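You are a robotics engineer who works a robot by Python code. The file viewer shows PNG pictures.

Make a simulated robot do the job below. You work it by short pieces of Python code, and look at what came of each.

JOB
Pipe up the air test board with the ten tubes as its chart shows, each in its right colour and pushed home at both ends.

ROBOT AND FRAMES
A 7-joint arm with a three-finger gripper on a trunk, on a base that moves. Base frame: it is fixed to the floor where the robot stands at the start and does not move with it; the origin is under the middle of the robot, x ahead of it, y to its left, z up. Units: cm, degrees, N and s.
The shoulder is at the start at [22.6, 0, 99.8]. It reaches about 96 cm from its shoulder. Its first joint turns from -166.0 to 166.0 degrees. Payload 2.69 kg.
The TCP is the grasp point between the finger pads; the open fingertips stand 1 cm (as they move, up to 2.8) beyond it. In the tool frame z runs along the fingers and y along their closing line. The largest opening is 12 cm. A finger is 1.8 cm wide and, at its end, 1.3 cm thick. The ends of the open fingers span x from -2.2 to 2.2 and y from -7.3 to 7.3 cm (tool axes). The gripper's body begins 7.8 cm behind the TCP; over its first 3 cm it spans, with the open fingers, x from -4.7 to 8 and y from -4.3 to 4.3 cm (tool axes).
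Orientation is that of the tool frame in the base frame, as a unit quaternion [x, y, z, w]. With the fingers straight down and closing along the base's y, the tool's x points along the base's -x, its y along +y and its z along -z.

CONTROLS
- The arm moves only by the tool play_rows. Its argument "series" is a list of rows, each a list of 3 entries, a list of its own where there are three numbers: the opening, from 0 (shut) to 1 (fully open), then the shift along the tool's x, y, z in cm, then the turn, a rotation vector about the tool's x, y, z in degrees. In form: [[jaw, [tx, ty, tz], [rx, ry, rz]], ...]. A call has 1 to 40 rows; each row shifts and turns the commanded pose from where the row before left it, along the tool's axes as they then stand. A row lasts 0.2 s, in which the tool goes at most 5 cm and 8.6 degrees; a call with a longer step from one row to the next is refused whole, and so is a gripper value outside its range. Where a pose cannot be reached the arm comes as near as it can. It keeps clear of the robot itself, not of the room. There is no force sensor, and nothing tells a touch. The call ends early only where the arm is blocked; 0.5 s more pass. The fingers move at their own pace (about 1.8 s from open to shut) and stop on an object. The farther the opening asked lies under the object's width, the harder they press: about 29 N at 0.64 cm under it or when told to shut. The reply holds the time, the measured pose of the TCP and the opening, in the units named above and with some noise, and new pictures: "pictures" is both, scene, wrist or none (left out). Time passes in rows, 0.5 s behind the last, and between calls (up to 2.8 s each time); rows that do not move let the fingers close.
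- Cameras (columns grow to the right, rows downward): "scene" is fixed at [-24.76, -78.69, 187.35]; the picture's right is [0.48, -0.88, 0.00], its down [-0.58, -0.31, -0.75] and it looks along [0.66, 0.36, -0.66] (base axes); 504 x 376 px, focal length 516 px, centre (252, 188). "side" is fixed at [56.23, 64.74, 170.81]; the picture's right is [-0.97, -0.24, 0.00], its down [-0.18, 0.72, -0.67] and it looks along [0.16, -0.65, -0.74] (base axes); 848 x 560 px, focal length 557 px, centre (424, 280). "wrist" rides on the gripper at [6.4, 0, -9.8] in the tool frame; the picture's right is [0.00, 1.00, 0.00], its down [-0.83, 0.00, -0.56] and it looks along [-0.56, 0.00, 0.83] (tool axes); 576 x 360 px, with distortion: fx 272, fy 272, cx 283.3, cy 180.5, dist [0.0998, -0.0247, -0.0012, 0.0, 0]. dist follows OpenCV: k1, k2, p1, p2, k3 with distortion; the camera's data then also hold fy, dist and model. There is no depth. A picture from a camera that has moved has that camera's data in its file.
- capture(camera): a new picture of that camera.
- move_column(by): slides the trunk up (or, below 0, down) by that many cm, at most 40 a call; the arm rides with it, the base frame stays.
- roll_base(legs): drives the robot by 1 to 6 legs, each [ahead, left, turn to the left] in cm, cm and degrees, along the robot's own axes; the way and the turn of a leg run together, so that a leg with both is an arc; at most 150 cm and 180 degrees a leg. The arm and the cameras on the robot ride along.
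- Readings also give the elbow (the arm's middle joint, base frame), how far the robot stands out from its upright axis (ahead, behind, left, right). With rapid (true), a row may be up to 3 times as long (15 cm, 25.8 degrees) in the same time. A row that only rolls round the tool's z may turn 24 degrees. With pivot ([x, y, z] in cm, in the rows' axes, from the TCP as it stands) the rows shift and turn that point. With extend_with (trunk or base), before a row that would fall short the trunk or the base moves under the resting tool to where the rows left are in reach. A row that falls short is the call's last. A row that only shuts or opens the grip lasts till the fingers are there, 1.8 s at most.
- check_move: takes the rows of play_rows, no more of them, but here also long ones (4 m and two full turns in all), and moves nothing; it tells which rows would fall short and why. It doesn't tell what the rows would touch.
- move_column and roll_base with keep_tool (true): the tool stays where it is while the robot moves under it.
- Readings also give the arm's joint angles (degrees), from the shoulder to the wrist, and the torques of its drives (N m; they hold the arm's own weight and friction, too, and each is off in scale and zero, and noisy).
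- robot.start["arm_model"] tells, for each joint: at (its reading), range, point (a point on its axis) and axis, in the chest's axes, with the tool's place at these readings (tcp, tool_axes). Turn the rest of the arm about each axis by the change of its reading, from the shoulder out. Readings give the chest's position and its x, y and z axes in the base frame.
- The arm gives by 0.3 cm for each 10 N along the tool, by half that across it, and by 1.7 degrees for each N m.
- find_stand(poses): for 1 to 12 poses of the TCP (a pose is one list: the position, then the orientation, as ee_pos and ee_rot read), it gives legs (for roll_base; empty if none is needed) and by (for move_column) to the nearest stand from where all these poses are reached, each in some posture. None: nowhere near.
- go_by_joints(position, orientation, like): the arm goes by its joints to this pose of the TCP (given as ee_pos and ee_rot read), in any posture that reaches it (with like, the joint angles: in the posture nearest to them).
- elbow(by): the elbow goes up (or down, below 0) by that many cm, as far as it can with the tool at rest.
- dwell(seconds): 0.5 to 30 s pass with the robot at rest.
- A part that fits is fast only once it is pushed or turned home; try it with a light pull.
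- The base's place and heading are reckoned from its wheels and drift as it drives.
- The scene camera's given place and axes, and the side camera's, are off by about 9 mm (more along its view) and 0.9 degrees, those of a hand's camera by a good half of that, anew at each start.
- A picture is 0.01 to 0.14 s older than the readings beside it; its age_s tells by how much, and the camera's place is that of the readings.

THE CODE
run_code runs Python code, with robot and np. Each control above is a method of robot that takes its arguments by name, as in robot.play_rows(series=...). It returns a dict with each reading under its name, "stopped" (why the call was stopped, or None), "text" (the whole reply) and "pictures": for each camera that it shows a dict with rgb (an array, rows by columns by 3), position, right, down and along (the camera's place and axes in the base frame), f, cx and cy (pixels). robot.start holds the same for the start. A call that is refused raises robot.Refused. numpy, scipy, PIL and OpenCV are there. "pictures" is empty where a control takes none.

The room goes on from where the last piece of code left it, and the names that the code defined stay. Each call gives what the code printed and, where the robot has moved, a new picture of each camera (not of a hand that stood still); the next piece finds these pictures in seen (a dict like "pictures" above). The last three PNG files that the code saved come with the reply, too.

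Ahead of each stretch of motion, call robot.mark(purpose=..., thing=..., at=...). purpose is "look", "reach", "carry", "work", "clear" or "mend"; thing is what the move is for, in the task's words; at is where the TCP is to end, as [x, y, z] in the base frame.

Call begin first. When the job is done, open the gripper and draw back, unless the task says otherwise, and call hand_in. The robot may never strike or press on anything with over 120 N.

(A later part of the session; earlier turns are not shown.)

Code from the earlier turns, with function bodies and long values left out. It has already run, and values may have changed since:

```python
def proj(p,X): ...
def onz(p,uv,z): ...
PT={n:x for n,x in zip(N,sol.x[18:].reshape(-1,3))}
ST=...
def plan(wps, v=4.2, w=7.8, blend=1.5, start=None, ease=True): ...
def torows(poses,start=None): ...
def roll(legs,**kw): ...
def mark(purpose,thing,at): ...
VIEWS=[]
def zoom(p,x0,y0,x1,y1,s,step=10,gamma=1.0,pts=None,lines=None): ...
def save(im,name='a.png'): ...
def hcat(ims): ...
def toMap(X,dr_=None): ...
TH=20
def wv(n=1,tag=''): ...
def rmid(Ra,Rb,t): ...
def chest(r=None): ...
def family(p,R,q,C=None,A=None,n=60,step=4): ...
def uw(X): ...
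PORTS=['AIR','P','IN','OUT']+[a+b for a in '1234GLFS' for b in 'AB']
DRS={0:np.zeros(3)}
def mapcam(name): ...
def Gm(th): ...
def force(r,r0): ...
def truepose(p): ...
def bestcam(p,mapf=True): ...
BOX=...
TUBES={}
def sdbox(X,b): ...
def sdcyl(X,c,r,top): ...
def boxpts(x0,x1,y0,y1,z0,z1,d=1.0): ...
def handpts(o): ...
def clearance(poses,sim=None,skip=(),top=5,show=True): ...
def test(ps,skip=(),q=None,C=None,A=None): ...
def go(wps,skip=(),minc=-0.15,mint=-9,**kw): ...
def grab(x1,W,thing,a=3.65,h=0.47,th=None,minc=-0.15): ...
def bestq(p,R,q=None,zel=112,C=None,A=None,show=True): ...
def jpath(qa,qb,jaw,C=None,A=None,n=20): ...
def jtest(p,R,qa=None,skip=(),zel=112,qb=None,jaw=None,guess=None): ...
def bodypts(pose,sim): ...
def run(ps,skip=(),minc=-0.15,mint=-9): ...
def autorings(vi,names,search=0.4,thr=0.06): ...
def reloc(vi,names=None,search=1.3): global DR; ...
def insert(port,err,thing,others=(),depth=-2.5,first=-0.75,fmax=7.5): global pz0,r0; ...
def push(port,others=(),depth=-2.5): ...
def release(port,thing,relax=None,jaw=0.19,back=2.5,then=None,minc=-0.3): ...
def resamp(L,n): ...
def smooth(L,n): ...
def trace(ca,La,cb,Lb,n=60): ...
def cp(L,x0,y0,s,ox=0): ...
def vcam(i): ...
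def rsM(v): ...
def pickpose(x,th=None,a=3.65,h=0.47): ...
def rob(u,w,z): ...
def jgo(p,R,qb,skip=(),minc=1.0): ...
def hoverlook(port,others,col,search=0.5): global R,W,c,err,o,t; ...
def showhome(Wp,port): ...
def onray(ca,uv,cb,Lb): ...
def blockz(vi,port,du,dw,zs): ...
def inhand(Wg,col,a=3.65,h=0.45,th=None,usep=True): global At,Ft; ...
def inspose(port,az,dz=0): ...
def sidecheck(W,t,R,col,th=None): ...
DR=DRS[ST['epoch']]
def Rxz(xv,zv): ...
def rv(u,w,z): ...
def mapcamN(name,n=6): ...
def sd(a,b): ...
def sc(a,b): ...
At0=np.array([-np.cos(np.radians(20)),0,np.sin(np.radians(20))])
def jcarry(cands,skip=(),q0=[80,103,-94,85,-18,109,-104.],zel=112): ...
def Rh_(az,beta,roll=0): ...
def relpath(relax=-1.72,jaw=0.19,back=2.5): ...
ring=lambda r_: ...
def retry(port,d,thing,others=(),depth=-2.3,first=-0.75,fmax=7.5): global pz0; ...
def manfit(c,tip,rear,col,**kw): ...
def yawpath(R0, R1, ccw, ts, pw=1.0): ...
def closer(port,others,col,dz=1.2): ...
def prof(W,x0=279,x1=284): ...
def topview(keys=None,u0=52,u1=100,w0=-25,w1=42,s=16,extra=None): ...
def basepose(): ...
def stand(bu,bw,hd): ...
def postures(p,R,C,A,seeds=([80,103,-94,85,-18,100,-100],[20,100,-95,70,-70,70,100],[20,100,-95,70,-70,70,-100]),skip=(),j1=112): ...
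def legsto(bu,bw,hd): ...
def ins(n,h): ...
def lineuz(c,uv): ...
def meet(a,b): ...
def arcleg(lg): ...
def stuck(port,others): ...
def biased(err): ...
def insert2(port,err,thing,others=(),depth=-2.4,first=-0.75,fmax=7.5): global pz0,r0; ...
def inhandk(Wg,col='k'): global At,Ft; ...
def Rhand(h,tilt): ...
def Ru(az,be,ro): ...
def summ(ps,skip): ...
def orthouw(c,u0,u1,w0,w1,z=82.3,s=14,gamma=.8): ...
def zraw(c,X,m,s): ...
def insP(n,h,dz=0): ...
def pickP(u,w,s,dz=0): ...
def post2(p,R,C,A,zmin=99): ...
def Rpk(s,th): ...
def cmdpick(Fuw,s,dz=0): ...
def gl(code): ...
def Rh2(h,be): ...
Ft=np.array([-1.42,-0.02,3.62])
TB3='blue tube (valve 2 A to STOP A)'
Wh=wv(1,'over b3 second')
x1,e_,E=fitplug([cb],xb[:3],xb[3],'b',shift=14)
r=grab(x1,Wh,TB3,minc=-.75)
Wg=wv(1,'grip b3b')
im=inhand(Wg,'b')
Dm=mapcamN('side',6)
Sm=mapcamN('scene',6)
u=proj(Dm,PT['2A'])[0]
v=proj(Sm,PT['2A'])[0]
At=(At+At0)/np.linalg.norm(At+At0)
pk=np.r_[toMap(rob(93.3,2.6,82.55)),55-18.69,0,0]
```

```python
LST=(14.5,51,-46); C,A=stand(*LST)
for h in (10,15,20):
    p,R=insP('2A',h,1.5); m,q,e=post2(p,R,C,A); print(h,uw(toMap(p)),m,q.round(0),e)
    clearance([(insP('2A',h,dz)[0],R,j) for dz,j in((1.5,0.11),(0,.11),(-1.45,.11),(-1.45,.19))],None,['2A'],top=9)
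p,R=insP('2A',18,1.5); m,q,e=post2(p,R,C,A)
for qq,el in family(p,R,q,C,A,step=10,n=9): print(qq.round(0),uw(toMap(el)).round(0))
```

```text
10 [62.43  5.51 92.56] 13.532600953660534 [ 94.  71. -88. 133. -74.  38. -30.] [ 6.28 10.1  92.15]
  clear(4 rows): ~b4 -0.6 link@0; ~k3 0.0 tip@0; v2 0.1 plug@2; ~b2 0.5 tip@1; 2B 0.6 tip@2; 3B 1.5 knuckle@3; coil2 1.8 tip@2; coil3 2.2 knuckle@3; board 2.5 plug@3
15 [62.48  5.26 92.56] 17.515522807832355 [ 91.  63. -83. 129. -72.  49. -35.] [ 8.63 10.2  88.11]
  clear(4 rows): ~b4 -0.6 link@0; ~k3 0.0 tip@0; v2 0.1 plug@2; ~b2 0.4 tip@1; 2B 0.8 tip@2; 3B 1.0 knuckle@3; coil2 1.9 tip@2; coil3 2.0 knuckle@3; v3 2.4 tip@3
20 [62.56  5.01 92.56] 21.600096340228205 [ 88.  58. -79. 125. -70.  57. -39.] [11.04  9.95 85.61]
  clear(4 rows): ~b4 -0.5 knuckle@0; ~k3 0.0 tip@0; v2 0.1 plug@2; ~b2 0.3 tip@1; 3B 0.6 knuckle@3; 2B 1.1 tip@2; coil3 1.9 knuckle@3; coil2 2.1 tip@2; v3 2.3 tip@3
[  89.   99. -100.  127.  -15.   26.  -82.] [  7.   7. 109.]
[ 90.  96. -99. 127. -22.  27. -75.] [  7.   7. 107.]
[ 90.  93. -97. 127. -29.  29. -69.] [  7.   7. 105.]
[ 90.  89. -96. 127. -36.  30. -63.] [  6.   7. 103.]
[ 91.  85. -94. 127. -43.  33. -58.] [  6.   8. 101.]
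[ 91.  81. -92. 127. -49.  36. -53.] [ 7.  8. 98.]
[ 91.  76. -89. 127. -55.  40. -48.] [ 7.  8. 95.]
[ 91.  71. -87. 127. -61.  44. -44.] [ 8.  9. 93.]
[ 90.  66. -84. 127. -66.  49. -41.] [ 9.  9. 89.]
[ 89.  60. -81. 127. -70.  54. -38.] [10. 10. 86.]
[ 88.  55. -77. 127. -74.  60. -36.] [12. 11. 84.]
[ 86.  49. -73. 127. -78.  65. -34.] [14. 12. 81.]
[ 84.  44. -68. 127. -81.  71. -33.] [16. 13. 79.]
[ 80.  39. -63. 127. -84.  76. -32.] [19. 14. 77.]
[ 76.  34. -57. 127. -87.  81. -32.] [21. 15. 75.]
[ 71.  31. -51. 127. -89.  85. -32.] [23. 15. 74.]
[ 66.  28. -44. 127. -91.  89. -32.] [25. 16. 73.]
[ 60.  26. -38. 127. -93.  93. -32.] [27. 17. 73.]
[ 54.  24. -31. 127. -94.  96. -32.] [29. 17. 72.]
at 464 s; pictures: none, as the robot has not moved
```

```python
def plugat(u,w,z,R): return rob(u,w,z)-R@Ft
R0=ST['R']; print(uw(toMap(ST['p']+R0@Ft)))
Rend=insP('2A',30,1.3)[1]
Rs=yawpath(R0,Rend,False,[0.06,0.35,0.7,1.0],pw=0.8)
wps=[(ST['p']+[0,0,4],Rs[0]),(plugat(76,-33,95,Rs[1]),Rs[1]),(plugat(73,-31.5,105,Rs[2]),Rs[2]),(plugat(71,-30,112,Rs[3]),Rs[3])]
ps=plan(wps); sim,a,b=test(ps,skip=['k2x'])
for s_ in sim[::3]: print(s_[0].round(0),uw(toMap(s_[1][3])).round(0))
# after the roll
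C0,A0=chest(); q1=sim[-1][0]; p1=A@(A0.T@(ps[-1][0]-C0))+C; R1=A@A0.T@ps[-1][1]; print('after roll plug',uw(toMap(p1+R1@Ft)))
pH,RH=insP('2A',14,1.3); hd=rv(np.cos(np.radians(14)),np.sin(np.radians(14)),0)
w2=[(pH-hd*8+[0,0,15],RH),(pH-hd*10.5+[0,0,6],RH),(pH-hd*9+[0,0,0.3],RH),(pH,RH)]
ps2=plan(w2,start=(p1,R1,0)); sim2,a,b=test(ps2,skip=['2A'],q=q1,C=C,A=A)
for s_ in sim2[::2]: print(s_[0].round(0),uw(toMap(s_[1][3])).round(0))
```

```text
[ 77.84 -33.74  81.91]
  sim: min elbow z 110.2, end elbow [  8.01 -30.47 110.24], end q [ 77.  98. -71.  93. -23.  64. -57.], margins [87. 17. 50. 46. 72. 12. 68.], reach err 0.00
  clear(18 rows): table 0.6 plug@0; SA 9.1 cam@0; board 9.3 knuckle@0; c4 10.5 cam@0; SB 13.0 cam@0
[  47.  106.  -97.  101.  -92.   77. -101.] [ 38. -28. 114.]
[  43.  106.  -89.   83.  -73.   91. -104.] [ 40. -28. 114.]
[ 40. 106. -87.  64. -58. 103. -99.] [ 42. -27. 114.]
[ 47. 106. -83.  62. -42. 101. -87.] [ 38. -28. 114.]
[ 58. 104. -78.  69. -30.  92. -72.] [ 31. -28. 114.]
[ 73. 100. -72.  88. -24.  71. -61.] [ 22. -27. 111.]
after roll plug [ 64.74  -3.98 112.  ]
  sim: min elbow z 99.7, end elbow [  6.95   6.23 102.29], end q [ 92.  88. -96. 130. -44.  26. -55.], margins [ 57.  26.  51.  17. 120.  54. 110.], reach err 0.00
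  clear(11 rows): ~b4 -0.5 link@10; ~k3 -0.1 tip@9; ~b2 0.6 plug@10; 2B 1.5 plug@8; 3B 2.0 knuckle@10
[ 81.  98. -71.  98. -24.  61. -56.] [ 11.   4. 110.]
[ 96.  95. -72. 119. -26.  49. -52.] [  4.  10. 108.]
[105.  90. -78. 128. -31.  45. -55.] [  0.  14. 105.]
[107.  85. -89. 129. -37.  44. -61.] [ -0.  15. 101.]
[ 98.  86. -94. 130. -42.  33. -59.] [  3.  11. 101.]
[ 92.  88. -96. 130. -44.  26. -55.] [  6.   8. 102.]
at 464 s; pictures: none, as the robot has not moved
```

```python
mark('carry',TB3,pH)
r=run(ps)
print(r['opening'])
Dm=mapcam('side'); save(zoom(Dm,380,100,620,330,4,gamma=.8),'a.png')
```

```text
sim: min elbow z 110.2, end elbow [  8.01 -30.47 110.24], end q [ 77.  98. -71.  93. -23.  64. -57.], margins [87. 17. 50. 46. 72. 12. 68.], reach err 0.00
  clear(18 rows): table 0.6 plug@0; SA 9.1 cam@0; board 9.3 knuckle@0; c4 10.5 cam@0; SB 13.0 cam@0
t 468.0 pos [ 52.36 -52.5  115.26] err [ 0.07 -0.07  0.73] rot err [ 0.19  0.01 -0.06] open 1.32 stopped None
  q [76.4, 97.1, -68.4, 92.6, -25.5, 65.6, -54.8] elbow [8.1, -30.95, 109.32] chest z 103.75
1.32
at 468 s; pictures: scene, wrist, side, a.png
```

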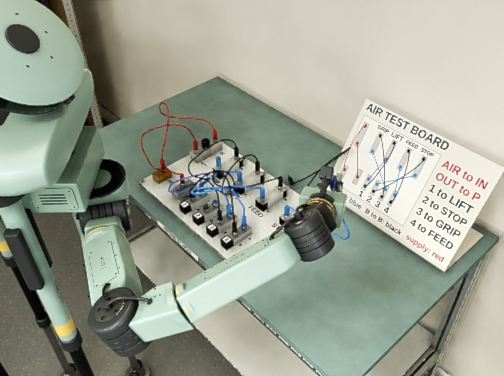

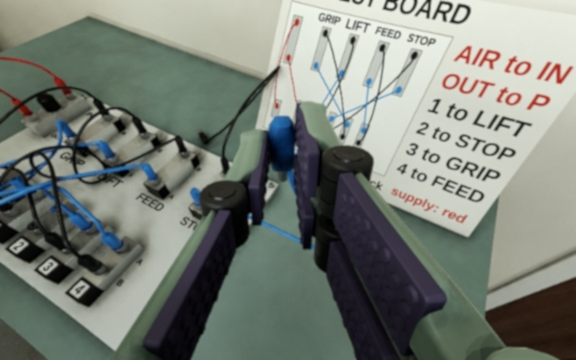

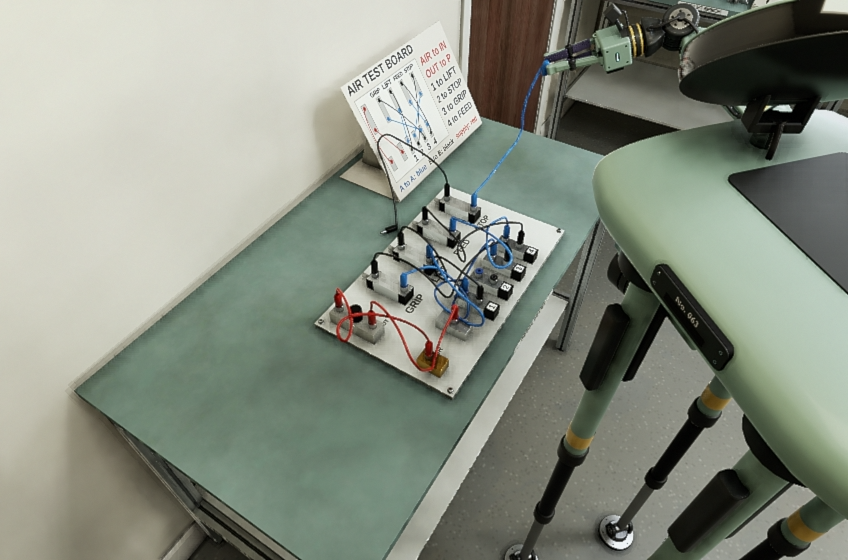

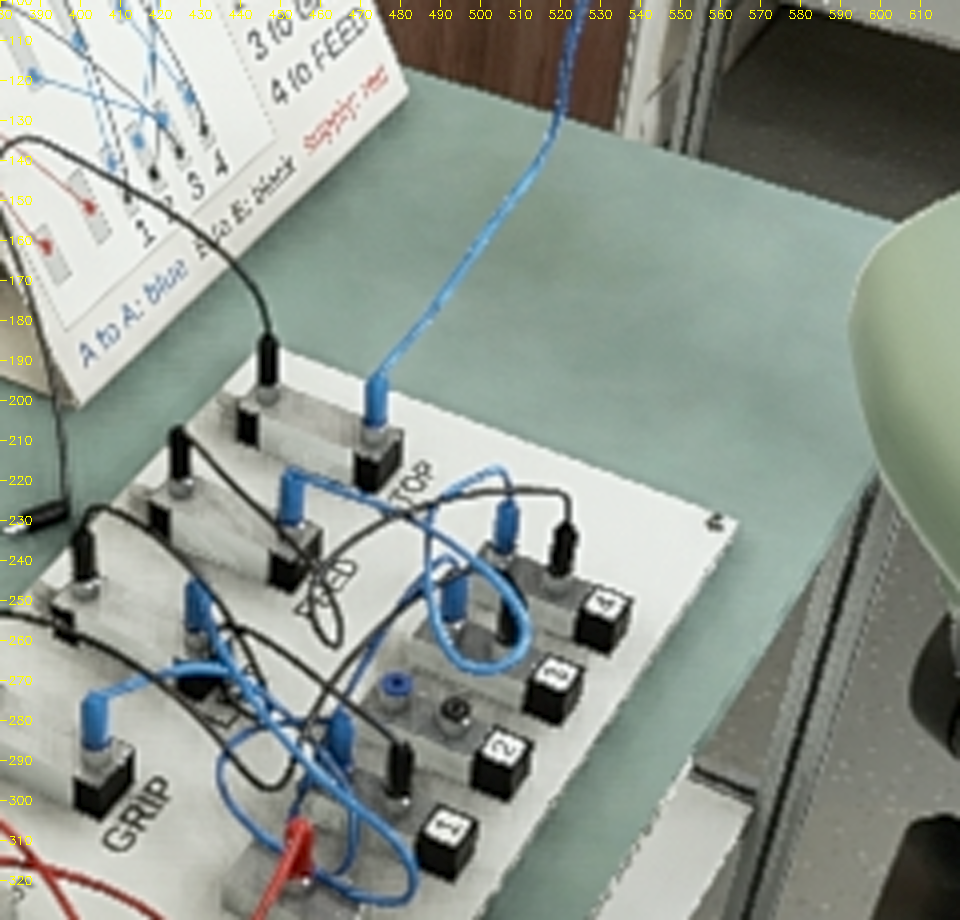

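```python
lg=arcleg(legsto(*LST)); print(lg)
mark('carry',TB3,pH)
r=roll([lg]); DRS[ST['epoch']]=DR.copy()
print(basepose())
W1=wv(1,'after roll to L'); reloc(len(VIEWS)-1,['2A','2B'],search=2.0)
c=bestcam(W1)
save(zoom(W1,0,0,576,360,2,gamma=.7,pts=proj(c,[PT[n] for n in PORTS])),'a.png')
Dm=mapcam('side'); save(zoom(Dm,380,100,620,330,4,gamma=.8),'b.png')
```

```text
[-22.490470206581552, 19.104853985688827, -3.6889151104806785]
t: 470.7
ee_pos: [55.22, -26.42, 115.11]
ee_rot: [0.813, 0.044, 0.58, -0.032]
opening: 1.32
joint angles: [76.5, 97.0, -68.4, 92.7, -25.5, 65.5, -54.8]
joint torques: [0.22, 17.21, 9.97, -2.7, 1.2, -0.92, -0.04]
elbow: [12.71, -1.99, 109.3]
trunk travel left (down, up): [-61.5, -0.1]
robot x, y, heading: [29.48, 43.07, -65.9]
stands out: [76.5, 30.6, 30.6, 39.9]
chest position: [34.73, 31.42, 103.84]
chest axes: [[0.4106, -0.9118, -0.0001], [0.9118, 0.4106, 0.0001], [0.0, -0.0002, 1.0]]
(np.float64(14.20307619990906), np.float64(50.37719388689737), np.float64(-45.811084889519336))
  view 129 after roll to L cam-cmd [-0.17  0.01 -0.18] [ 0.06  0.05 -0.08]
  rings []
no rings
at 472 s; pictures: scene, wrist, side, a.png, b.png
```

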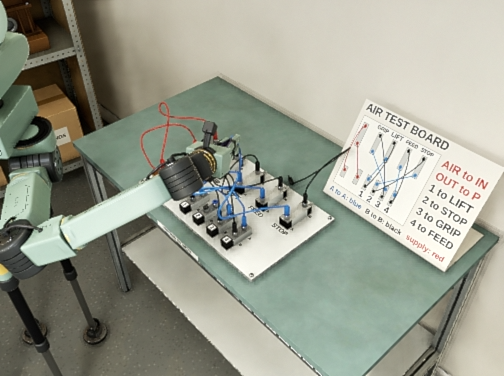

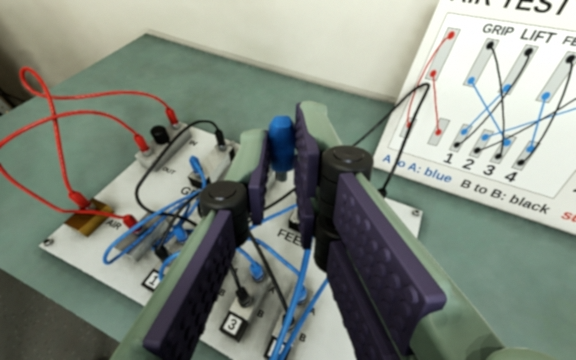

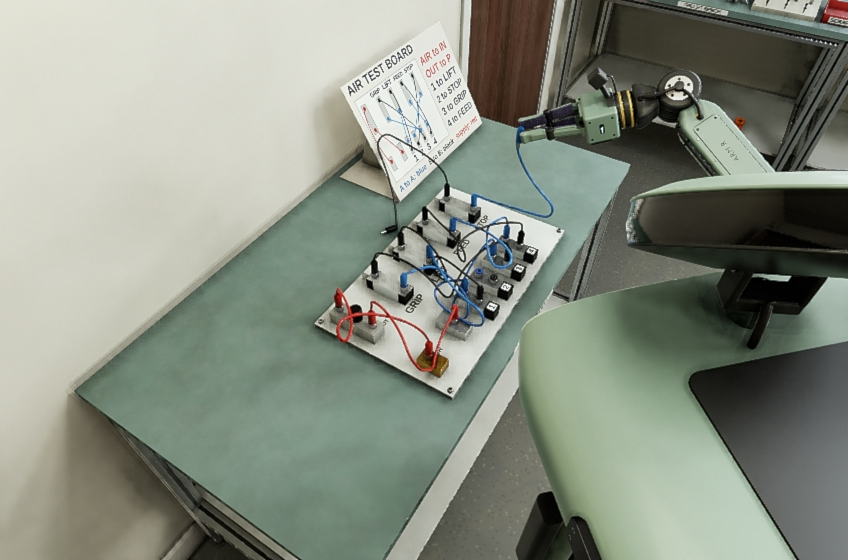

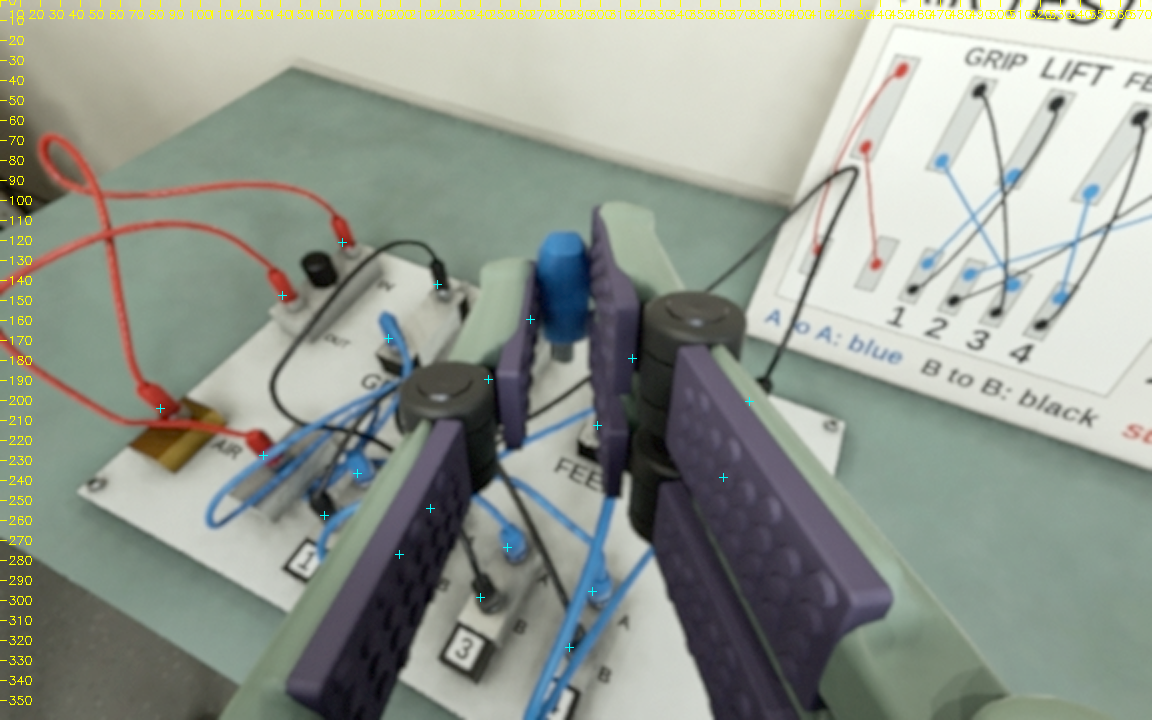

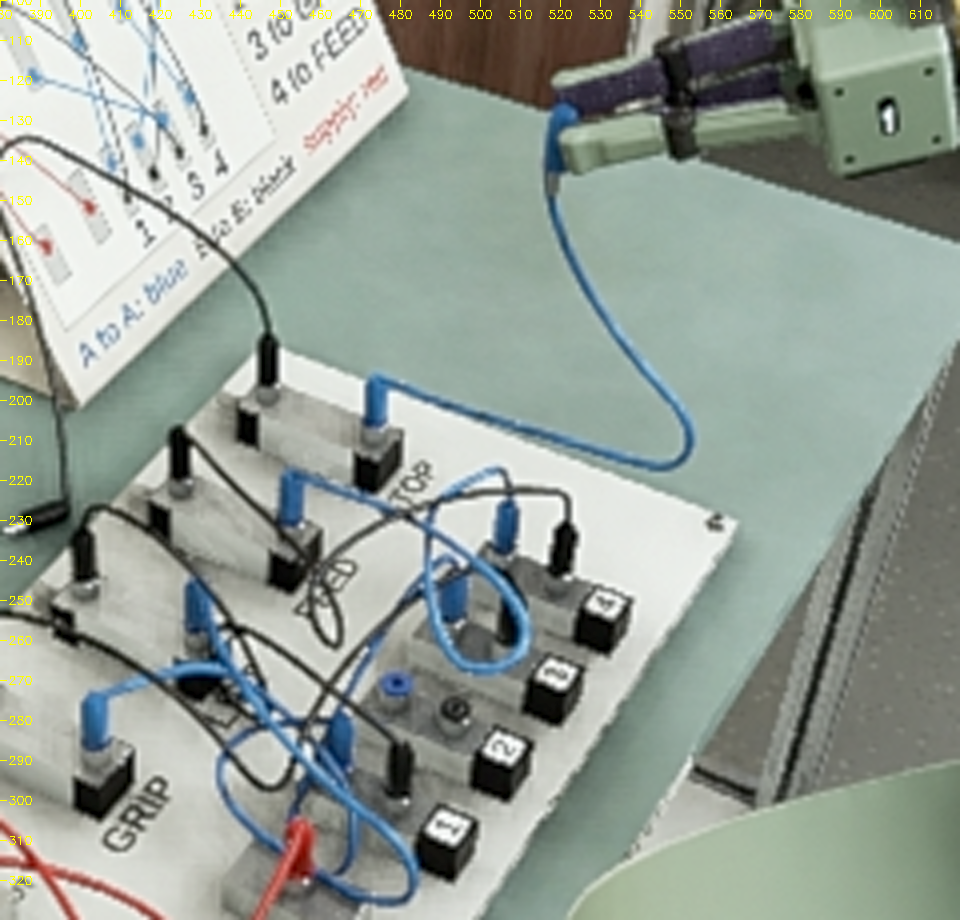

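```python
Dm=mapcamN('side',6); Sm=mapcamN('scene',6)
pp=toMap(ST['p']+ST['R']@Ft); u=proj(Dm,pp)[0]; v=proj(Sm,pp)[0]; print(u,v,uw(pp))
save(hcat([zoom(Dm,u[0]-25,u[1]-35,u[0]+45,u[1]+35,12,gamma=.8,pts=[u]),zoom(Sm,v[0]-45,v[1]-30,v[0]+55,v[1]+90,8,gamma=.8,pts=[v])]),'a.png')
save(zoom(W1,220,90,360,360,4,gamma=.6),'b.png')
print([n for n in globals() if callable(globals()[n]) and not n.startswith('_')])
```

```text
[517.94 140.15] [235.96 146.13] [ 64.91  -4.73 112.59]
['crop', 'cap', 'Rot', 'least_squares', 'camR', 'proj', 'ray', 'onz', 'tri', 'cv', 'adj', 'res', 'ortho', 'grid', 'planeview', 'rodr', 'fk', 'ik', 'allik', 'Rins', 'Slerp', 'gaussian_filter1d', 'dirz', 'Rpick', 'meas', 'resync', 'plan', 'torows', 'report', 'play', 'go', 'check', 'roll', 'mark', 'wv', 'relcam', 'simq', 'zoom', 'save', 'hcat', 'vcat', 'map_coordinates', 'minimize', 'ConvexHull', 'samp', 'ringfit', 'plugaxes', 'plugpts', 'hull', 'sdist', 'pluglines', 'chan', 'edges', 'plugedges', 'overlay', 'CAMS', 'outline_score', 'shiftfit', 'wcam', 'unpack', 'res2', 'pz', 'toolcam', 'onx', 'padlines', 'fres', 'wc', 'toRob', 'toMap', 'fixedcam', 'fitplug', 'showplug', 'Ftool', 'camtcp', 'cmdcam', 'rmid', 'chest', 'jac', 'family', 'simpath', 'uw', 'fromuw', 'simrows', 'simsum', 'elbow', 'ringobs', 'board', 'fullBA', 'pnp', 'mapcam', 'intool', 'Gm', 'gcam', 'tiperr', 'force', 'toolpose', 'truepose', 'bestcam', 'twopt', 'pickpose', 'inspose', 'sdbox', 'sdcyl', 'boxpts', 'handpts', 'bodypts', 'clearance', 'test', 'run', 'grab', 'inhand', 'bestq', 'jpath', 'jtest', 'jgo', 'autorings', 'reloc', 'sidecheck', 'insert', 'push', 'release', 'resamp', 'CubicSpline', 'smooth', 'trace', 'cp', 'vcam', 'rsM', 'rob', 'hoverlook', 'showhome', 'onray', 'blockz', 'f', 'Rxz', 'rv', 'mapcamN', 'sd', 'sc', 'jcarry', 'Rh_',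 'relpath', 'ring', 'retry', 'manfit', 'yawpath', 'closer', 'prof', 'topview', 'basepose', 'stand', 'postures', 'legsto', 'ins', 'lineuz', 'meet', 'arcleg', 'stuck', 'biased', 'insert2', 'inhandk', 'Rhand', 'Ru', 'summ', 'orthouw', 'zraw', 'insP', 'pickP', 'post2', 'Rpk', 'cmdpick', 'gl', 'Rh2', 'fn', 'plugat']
at 472 s; pictures: a.png, b.png
```

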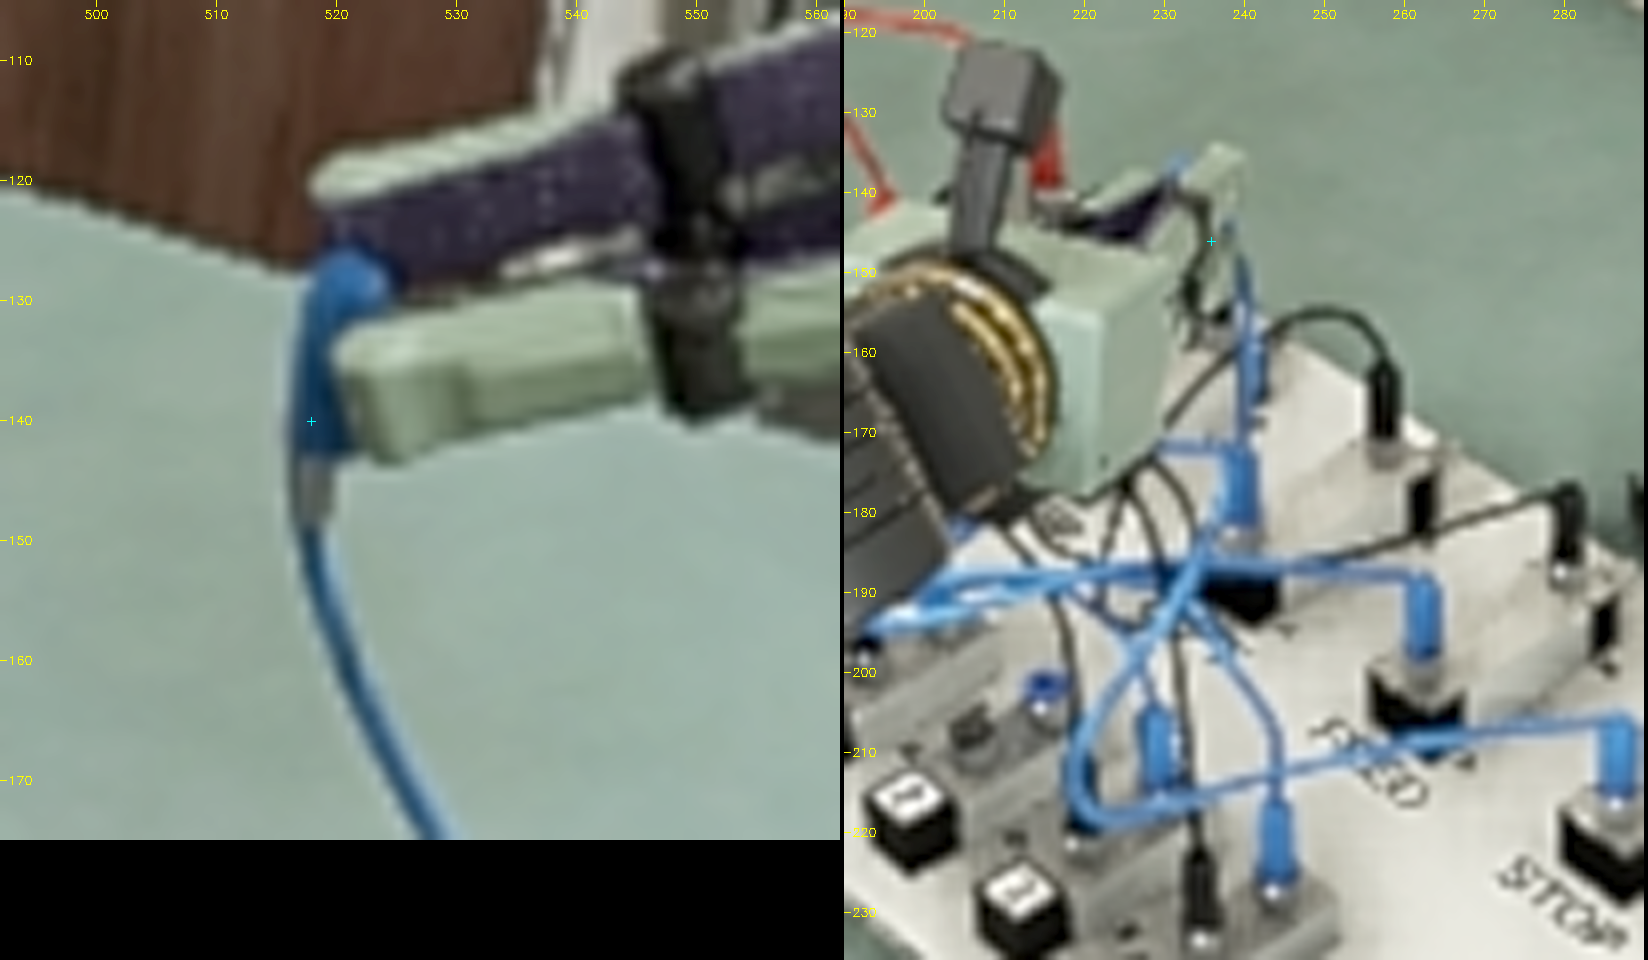

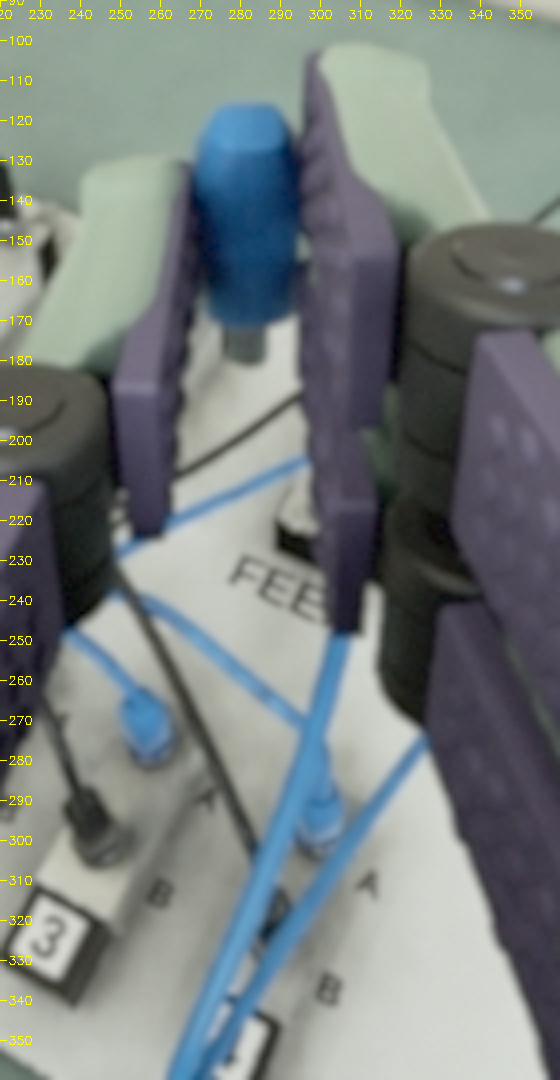

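```python
pH,RH=insP('2A',14,1.4); hd=rv(np.cos(np.radians(14)),np.sin(np.radians(14)),0)
R1=rmid(ST['R'],RH,.6)
w2=[(plugat(55,1,108,R1),R1),(pH-hd*12+[0,0,8],RH),(pH-hd*11+[0,0,2.5],RH),(pH-hd*9+[0,0,0.6],RH)]
ps=plan(w2); sim,a,b=test(ps)
print([int(s[0][0]) for s in sim])
cm=robot.check_move(series=torows(ps)); print(cm['text'])
```

```text
sim: min elbow z 97.4, end elbow [ 4.16 14.26 97.41], end q [107.  80. -91. 131. -44.  44. -58.], margins [ 55.  28.  56.  16. 120.  51. 114.], reach err 0.00
  clear(10 rows): ~b4 2.2 plug@9; coil2 3.1 plug@9; v2 3.6 plug@9; coil3 4.0 plug@9; v3 4.4 plug@9
[79, 86, 93, 99, 103, 106, 108, 108, 107, 106]
every row is in reach
at 472 s; pictures: scene, wrist, side
```

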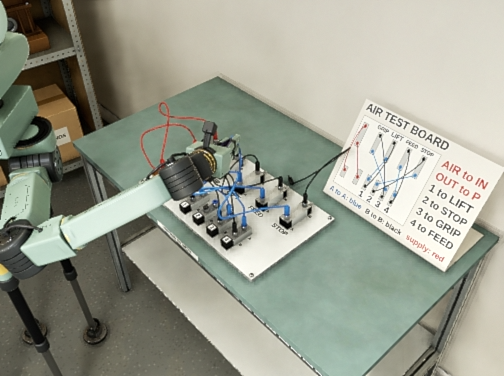

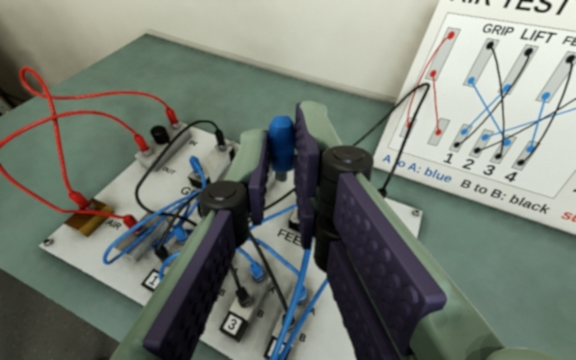

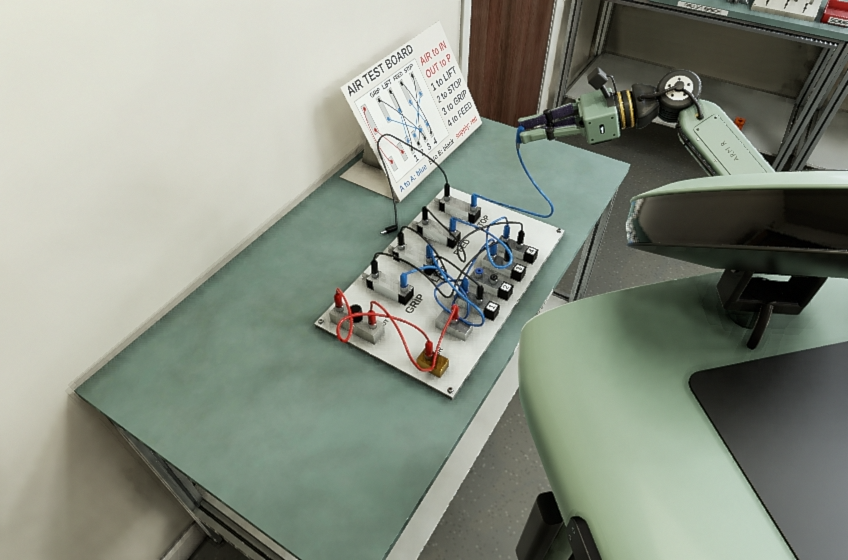

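```python
mark('carry',TB3,pH)
r=run(ps)
W2=wv(1,'before valve 2'); reloc(len(VIEWS)-1,['2A','2B'],search=1.3)
c=bestcam(W2)
Dm=mapcamN('side',4); Sm=mapcamN('scene',4)
save(zoom(W2,150,40,420,260,4,gamma=.7,pts=proj(c,[PT[n] for n in ['2A','2B']])),'a.png')
save(hcat([zoom(Dm,440,170,600,330,5,gamma=.8),zoom(Sm,160,150,310,290,6,gamma=.8)]),'b.png')
```

```text
sim: min elbow z 97.4, end elbow [ 4.16 14.26 97.41], end q [107.  80. -91. 131. -44.  44. -58.], margins [ 55.  28.  56.  16. 120.  51. 114.], reach err 0.00
  clear(10 rows): ~b4 2.2 plug@9; coil2 3.1 plug@9; v2 3.6 plug@9; coil3 4.0 plug@9; v3 4.4 plug@9
t 474.6 pos [ 50.28 -14.76  93.2 ] err [-0.1   0.12  0.14] rot err [0.   0.19 0.01] open 1.32 stopped None
  q [106.9, 80.8, -89.0, 130.8, -43.1, 44.1, -57.4] elbow [3.75, 14.24, 97.38] chest z 102.95
  view 130 before valve 2 cam-cmd [-0.46 -0.21  0.09] [ 0.08  0.14 -0.15]
  rings ['2A']
  drift [1.16 1.1  1.4 ] -> [ 1.2   1.78  1.38 -0.    0.   -0.  ] res 0.0043659037042402815
at 475 s; pictures: scene, wrist, side, a.png, b.png
```

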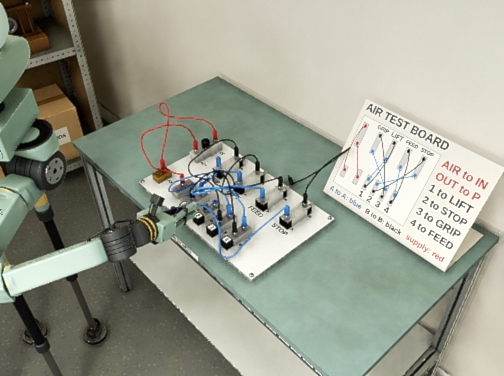

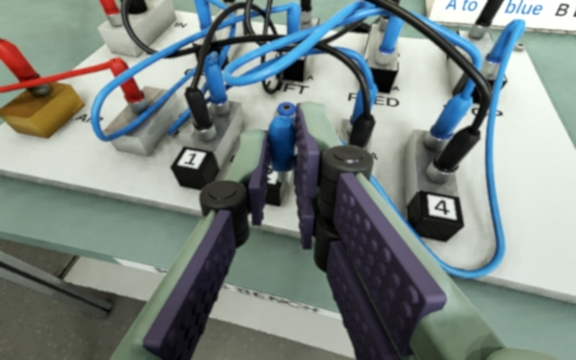

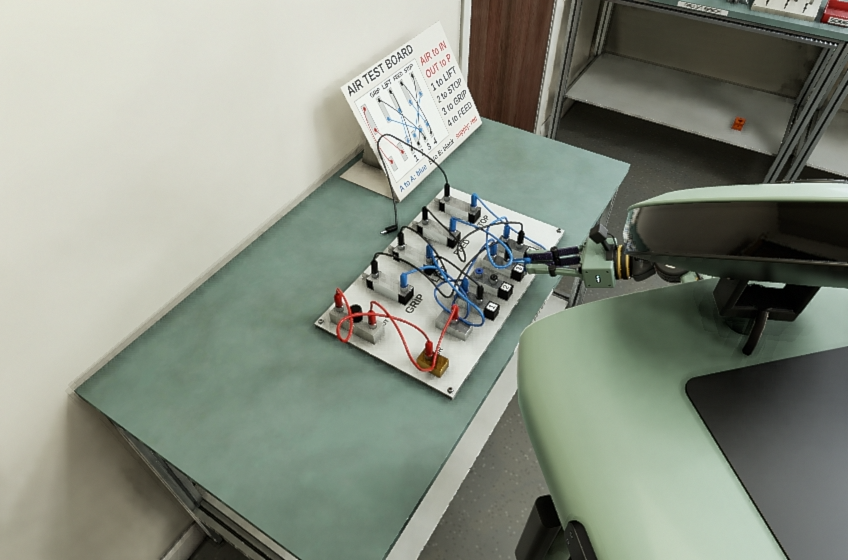

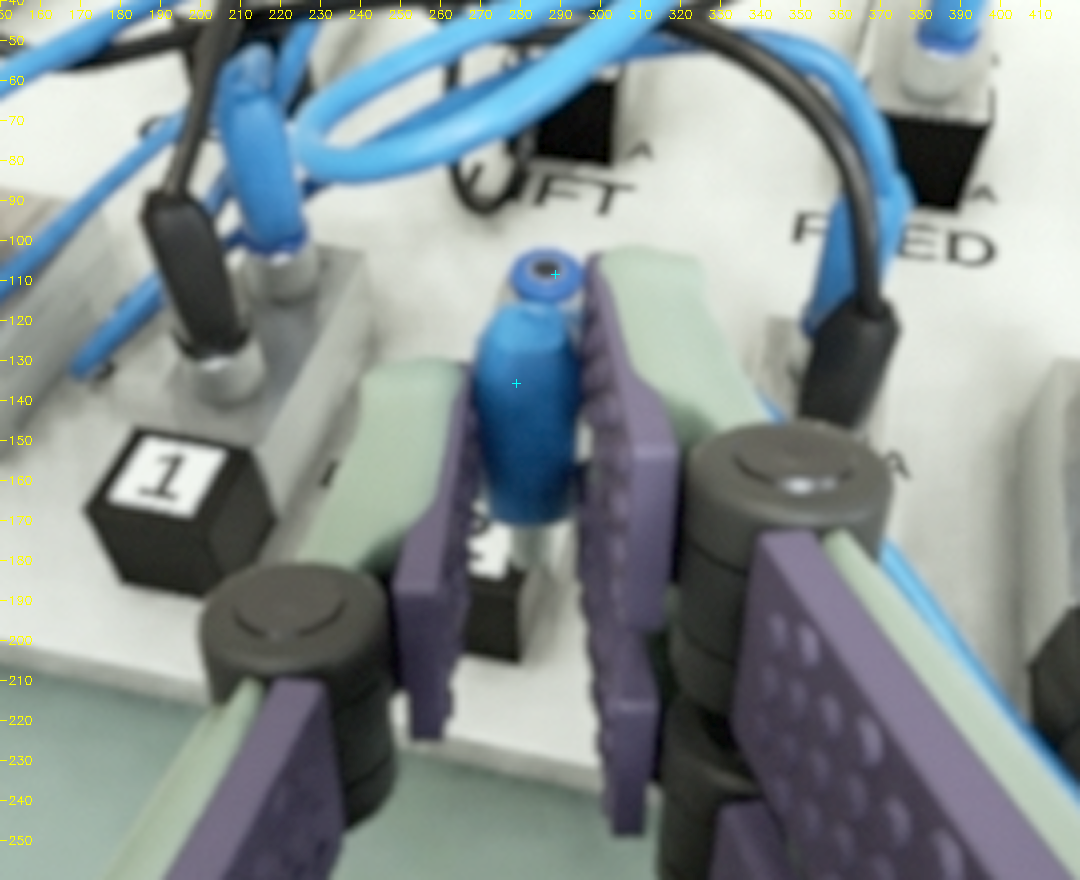

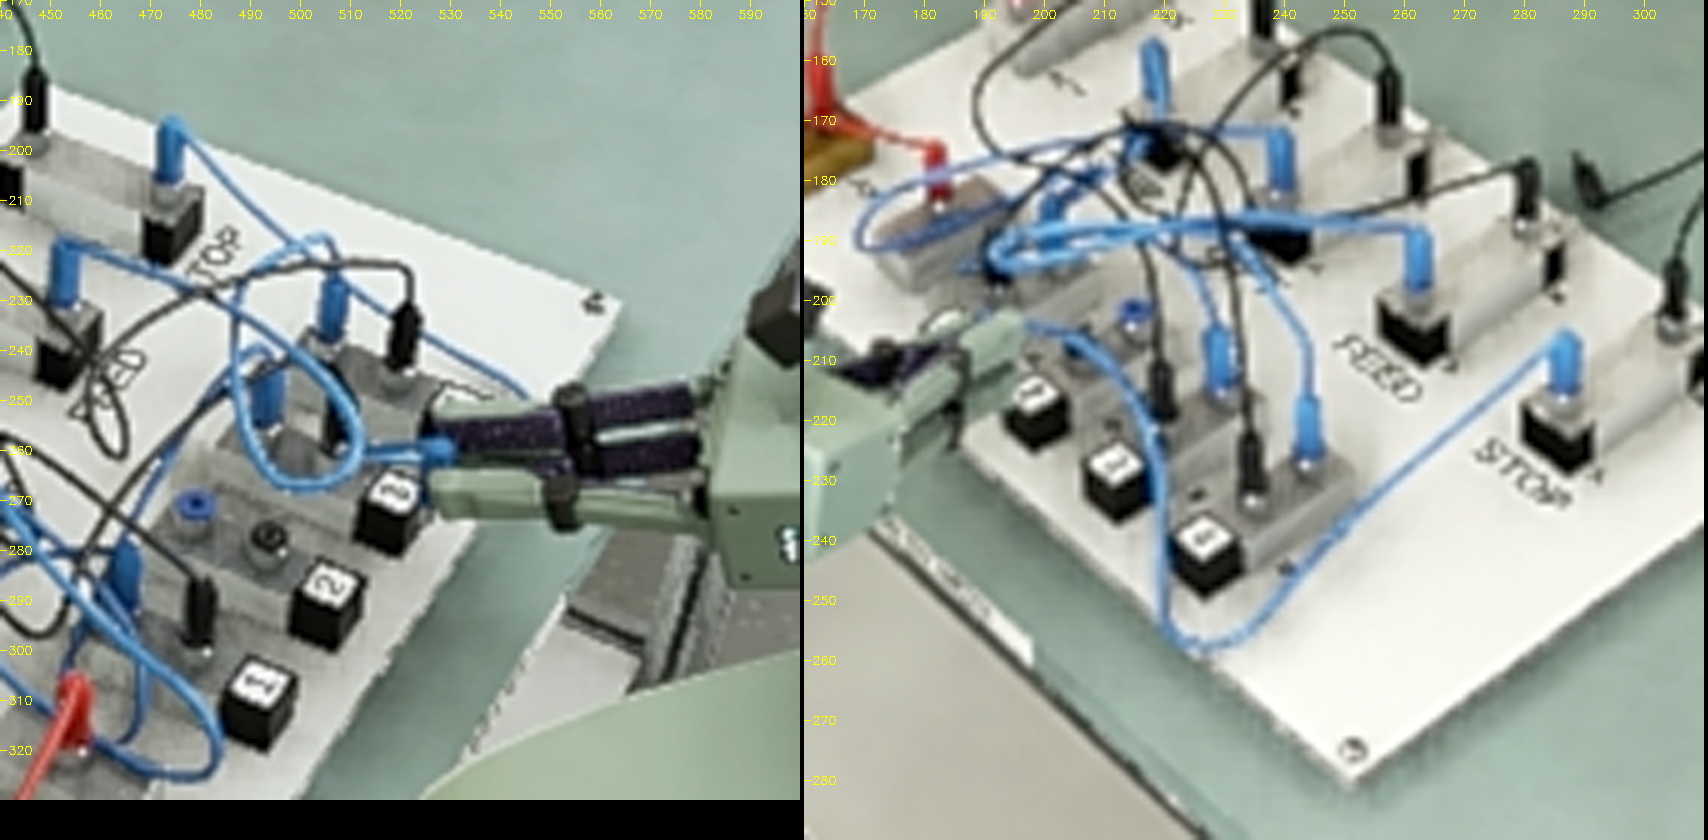

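```python
c=bestcam(W2)
save(zoom(W2,330,0,576,300,3.5,gamma=.7),'a.png')
```

```text
at 475 s; pictures: a.png
```

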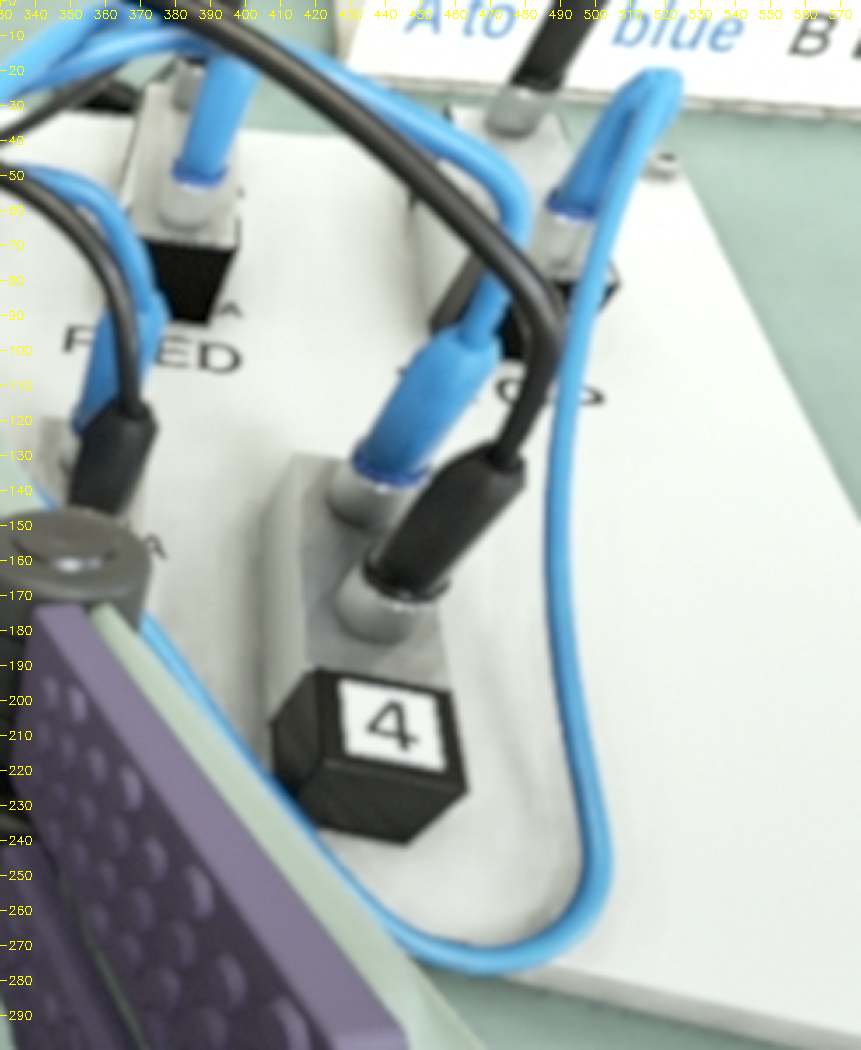

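```python
Lw=[(340,140),(372,178),(408,222),(430,252),(447,269),(468,275),(490,268),(501,250),(497,215),(490,170),(490,130),(496,90),(505,55),(518,24)]
Ls=[(213,212),(218,223),(219.5,234),(220,245),(220.5,253),(224,258),(230,257),(236,253),(244,244),(252,237),(262,228),(272,219),(280,211),(286,206)]
X=trace(c,Lw,Sm,Ls)
print(uw(toMap(ST['p']+ST['R']@(Ft-At*3.1))))
for q in [(527,260),(512,260)]: print([uw(onz(Dm,q,z)).round(1) for z in (90,92,93.5)])
for q in [(197,204),(207,207),(213,212)]: print([uw(onz(Sm,q,z)).round(1) for z in (88,90,92,93.5)])
for q in [(428,196),(456,203),(456,221),(430,214),(463,225),(446,240),(418,236)]: print(q,uw(onz(c,q,86.1)).round(1),uw(onz(c,q,83.1)).round(1))
```

```text
len 35.9 mean gap 0.13 [[61.0, 1.0, 88.0], [61.0, -1.0, 86.0], [59.0, -3.0, 85.0], [57.0, -6.0, 84.0], [56.0, -8.0, 82.0], [58.0, -10.0, 84.0], [61.0, -10.0, 84.0], [64.0, -10.0, 85.0], [67.0, -10.0, 86.0], [70.0, -10.0, 87.0], [73.0, -11.0, 89.0], [76.0, -11.0, 90.0]]
[56.43  4.51 93.64]
[array([57.3,  0.9, 90. ]), array([56.7,  2.9, 92. ]), array([56.2,  4.3, 93.5])]
[array([59.9,  2.5, 90. ]), array([59.2,  4.4, 92. ]), array([58.7,  5.9, 93.5])]
[array([60.3,  7.8, 88. ]), array([59.1,  6. , 90. ]), array([57.9,  4.2, 92. ]), array([57. ,  2.8, 93.5])]
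[array([61.6,  4.9, 88. ]), array([60.4,  3.2, 90. ]), array([59.1,  1.4, 92. ]), array([58.2,  0.1, 93.5])]
[array([61.5,  2.2, 88. ]), array([60.3,  0.5, 90. ]), array([59.1, -1.2, 92. ]), array([58.2, -2.5, 93.5])]
(428, 196) [59.4 -5.2 86.1] [61.8 -6.5 83.1]
(456, 203) [59.3 -6.9 86.1] [61.6 -8.6 83.1]
(456, 221) [57.8 -6.7 86.1] [59.9 -8.3 83.1]
(430, 214) [58.  -5.2 86.1] [60.1 -6.5 83.1]
(463, 225) [57.6 -7.1 86.1] [59.7 -8.8 83.1]
(446, 240) [56.3 -6.  86.1] [58.1 -7.5 83.1]
(418, 236) [56.1 -4.4 86.1] [57.9 -5.6 83.1]
at 475 s; pictures: none, as the robot has not moved
```

```python
pH,RH=insP('2A',14,1.3); t_,R_=truepose(W2); off=t_-ST['p']; print(off)
pH=pH-off
rb=ST['last']
mark('carry',TB3,pH)
r=go([(pH-hd*6+[0,0,.1],RH),(pH-hd*3.6,RH)],v=1.6,skip=['2A'])
print('F',force(r,rb))
W3=wv(1,'sliding in')
Dm=mapcamN('side',4); Sm=mapcamN('scene',4)
save(hcat([zoom(Dm,440,170,600,330,5,gamma=.8),zoom(Sm,160,150,310,290,6,gamma=.8)]),'b.png')
```

```text
[-0.28 -0.05  0.12]
  sim: min elbow z 97.1, end elbow [ 5.59  8.8  98.46], end q [ 98.  83. -92. 131. -48.  34. -53.], margins [ 58.  41.  55.  16. 116.  72. 115.], reach err 0.00
  clear(6 rows): ~b4 0.4 tip@5; 2B 1.2 plug@4; ~k3 1.4 tip@5; coil2 2.2 plug@3; 3B 2.5 tip@4
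t 476.7 pos [ 55.85 -16.15  92.46] err [-0.13 -0.07  0.22] rot err [ 0.07  0.19 -0.1 ] open 1.32 stopped None
  q [97.9, 83.3, -91.6, 130.7, -47.6, 34.7, -52.5] elbow [5.55, 8.69, 98.6] chest z 102.95
F [ 1.06 -0.26 -0.64]
  view 131 sliding in cam-cmd [-0.48 -0.   -0.01] [ 0.    0.12 -0.22]
at 477 s; pictures: scene, wrist, side, b.png
```

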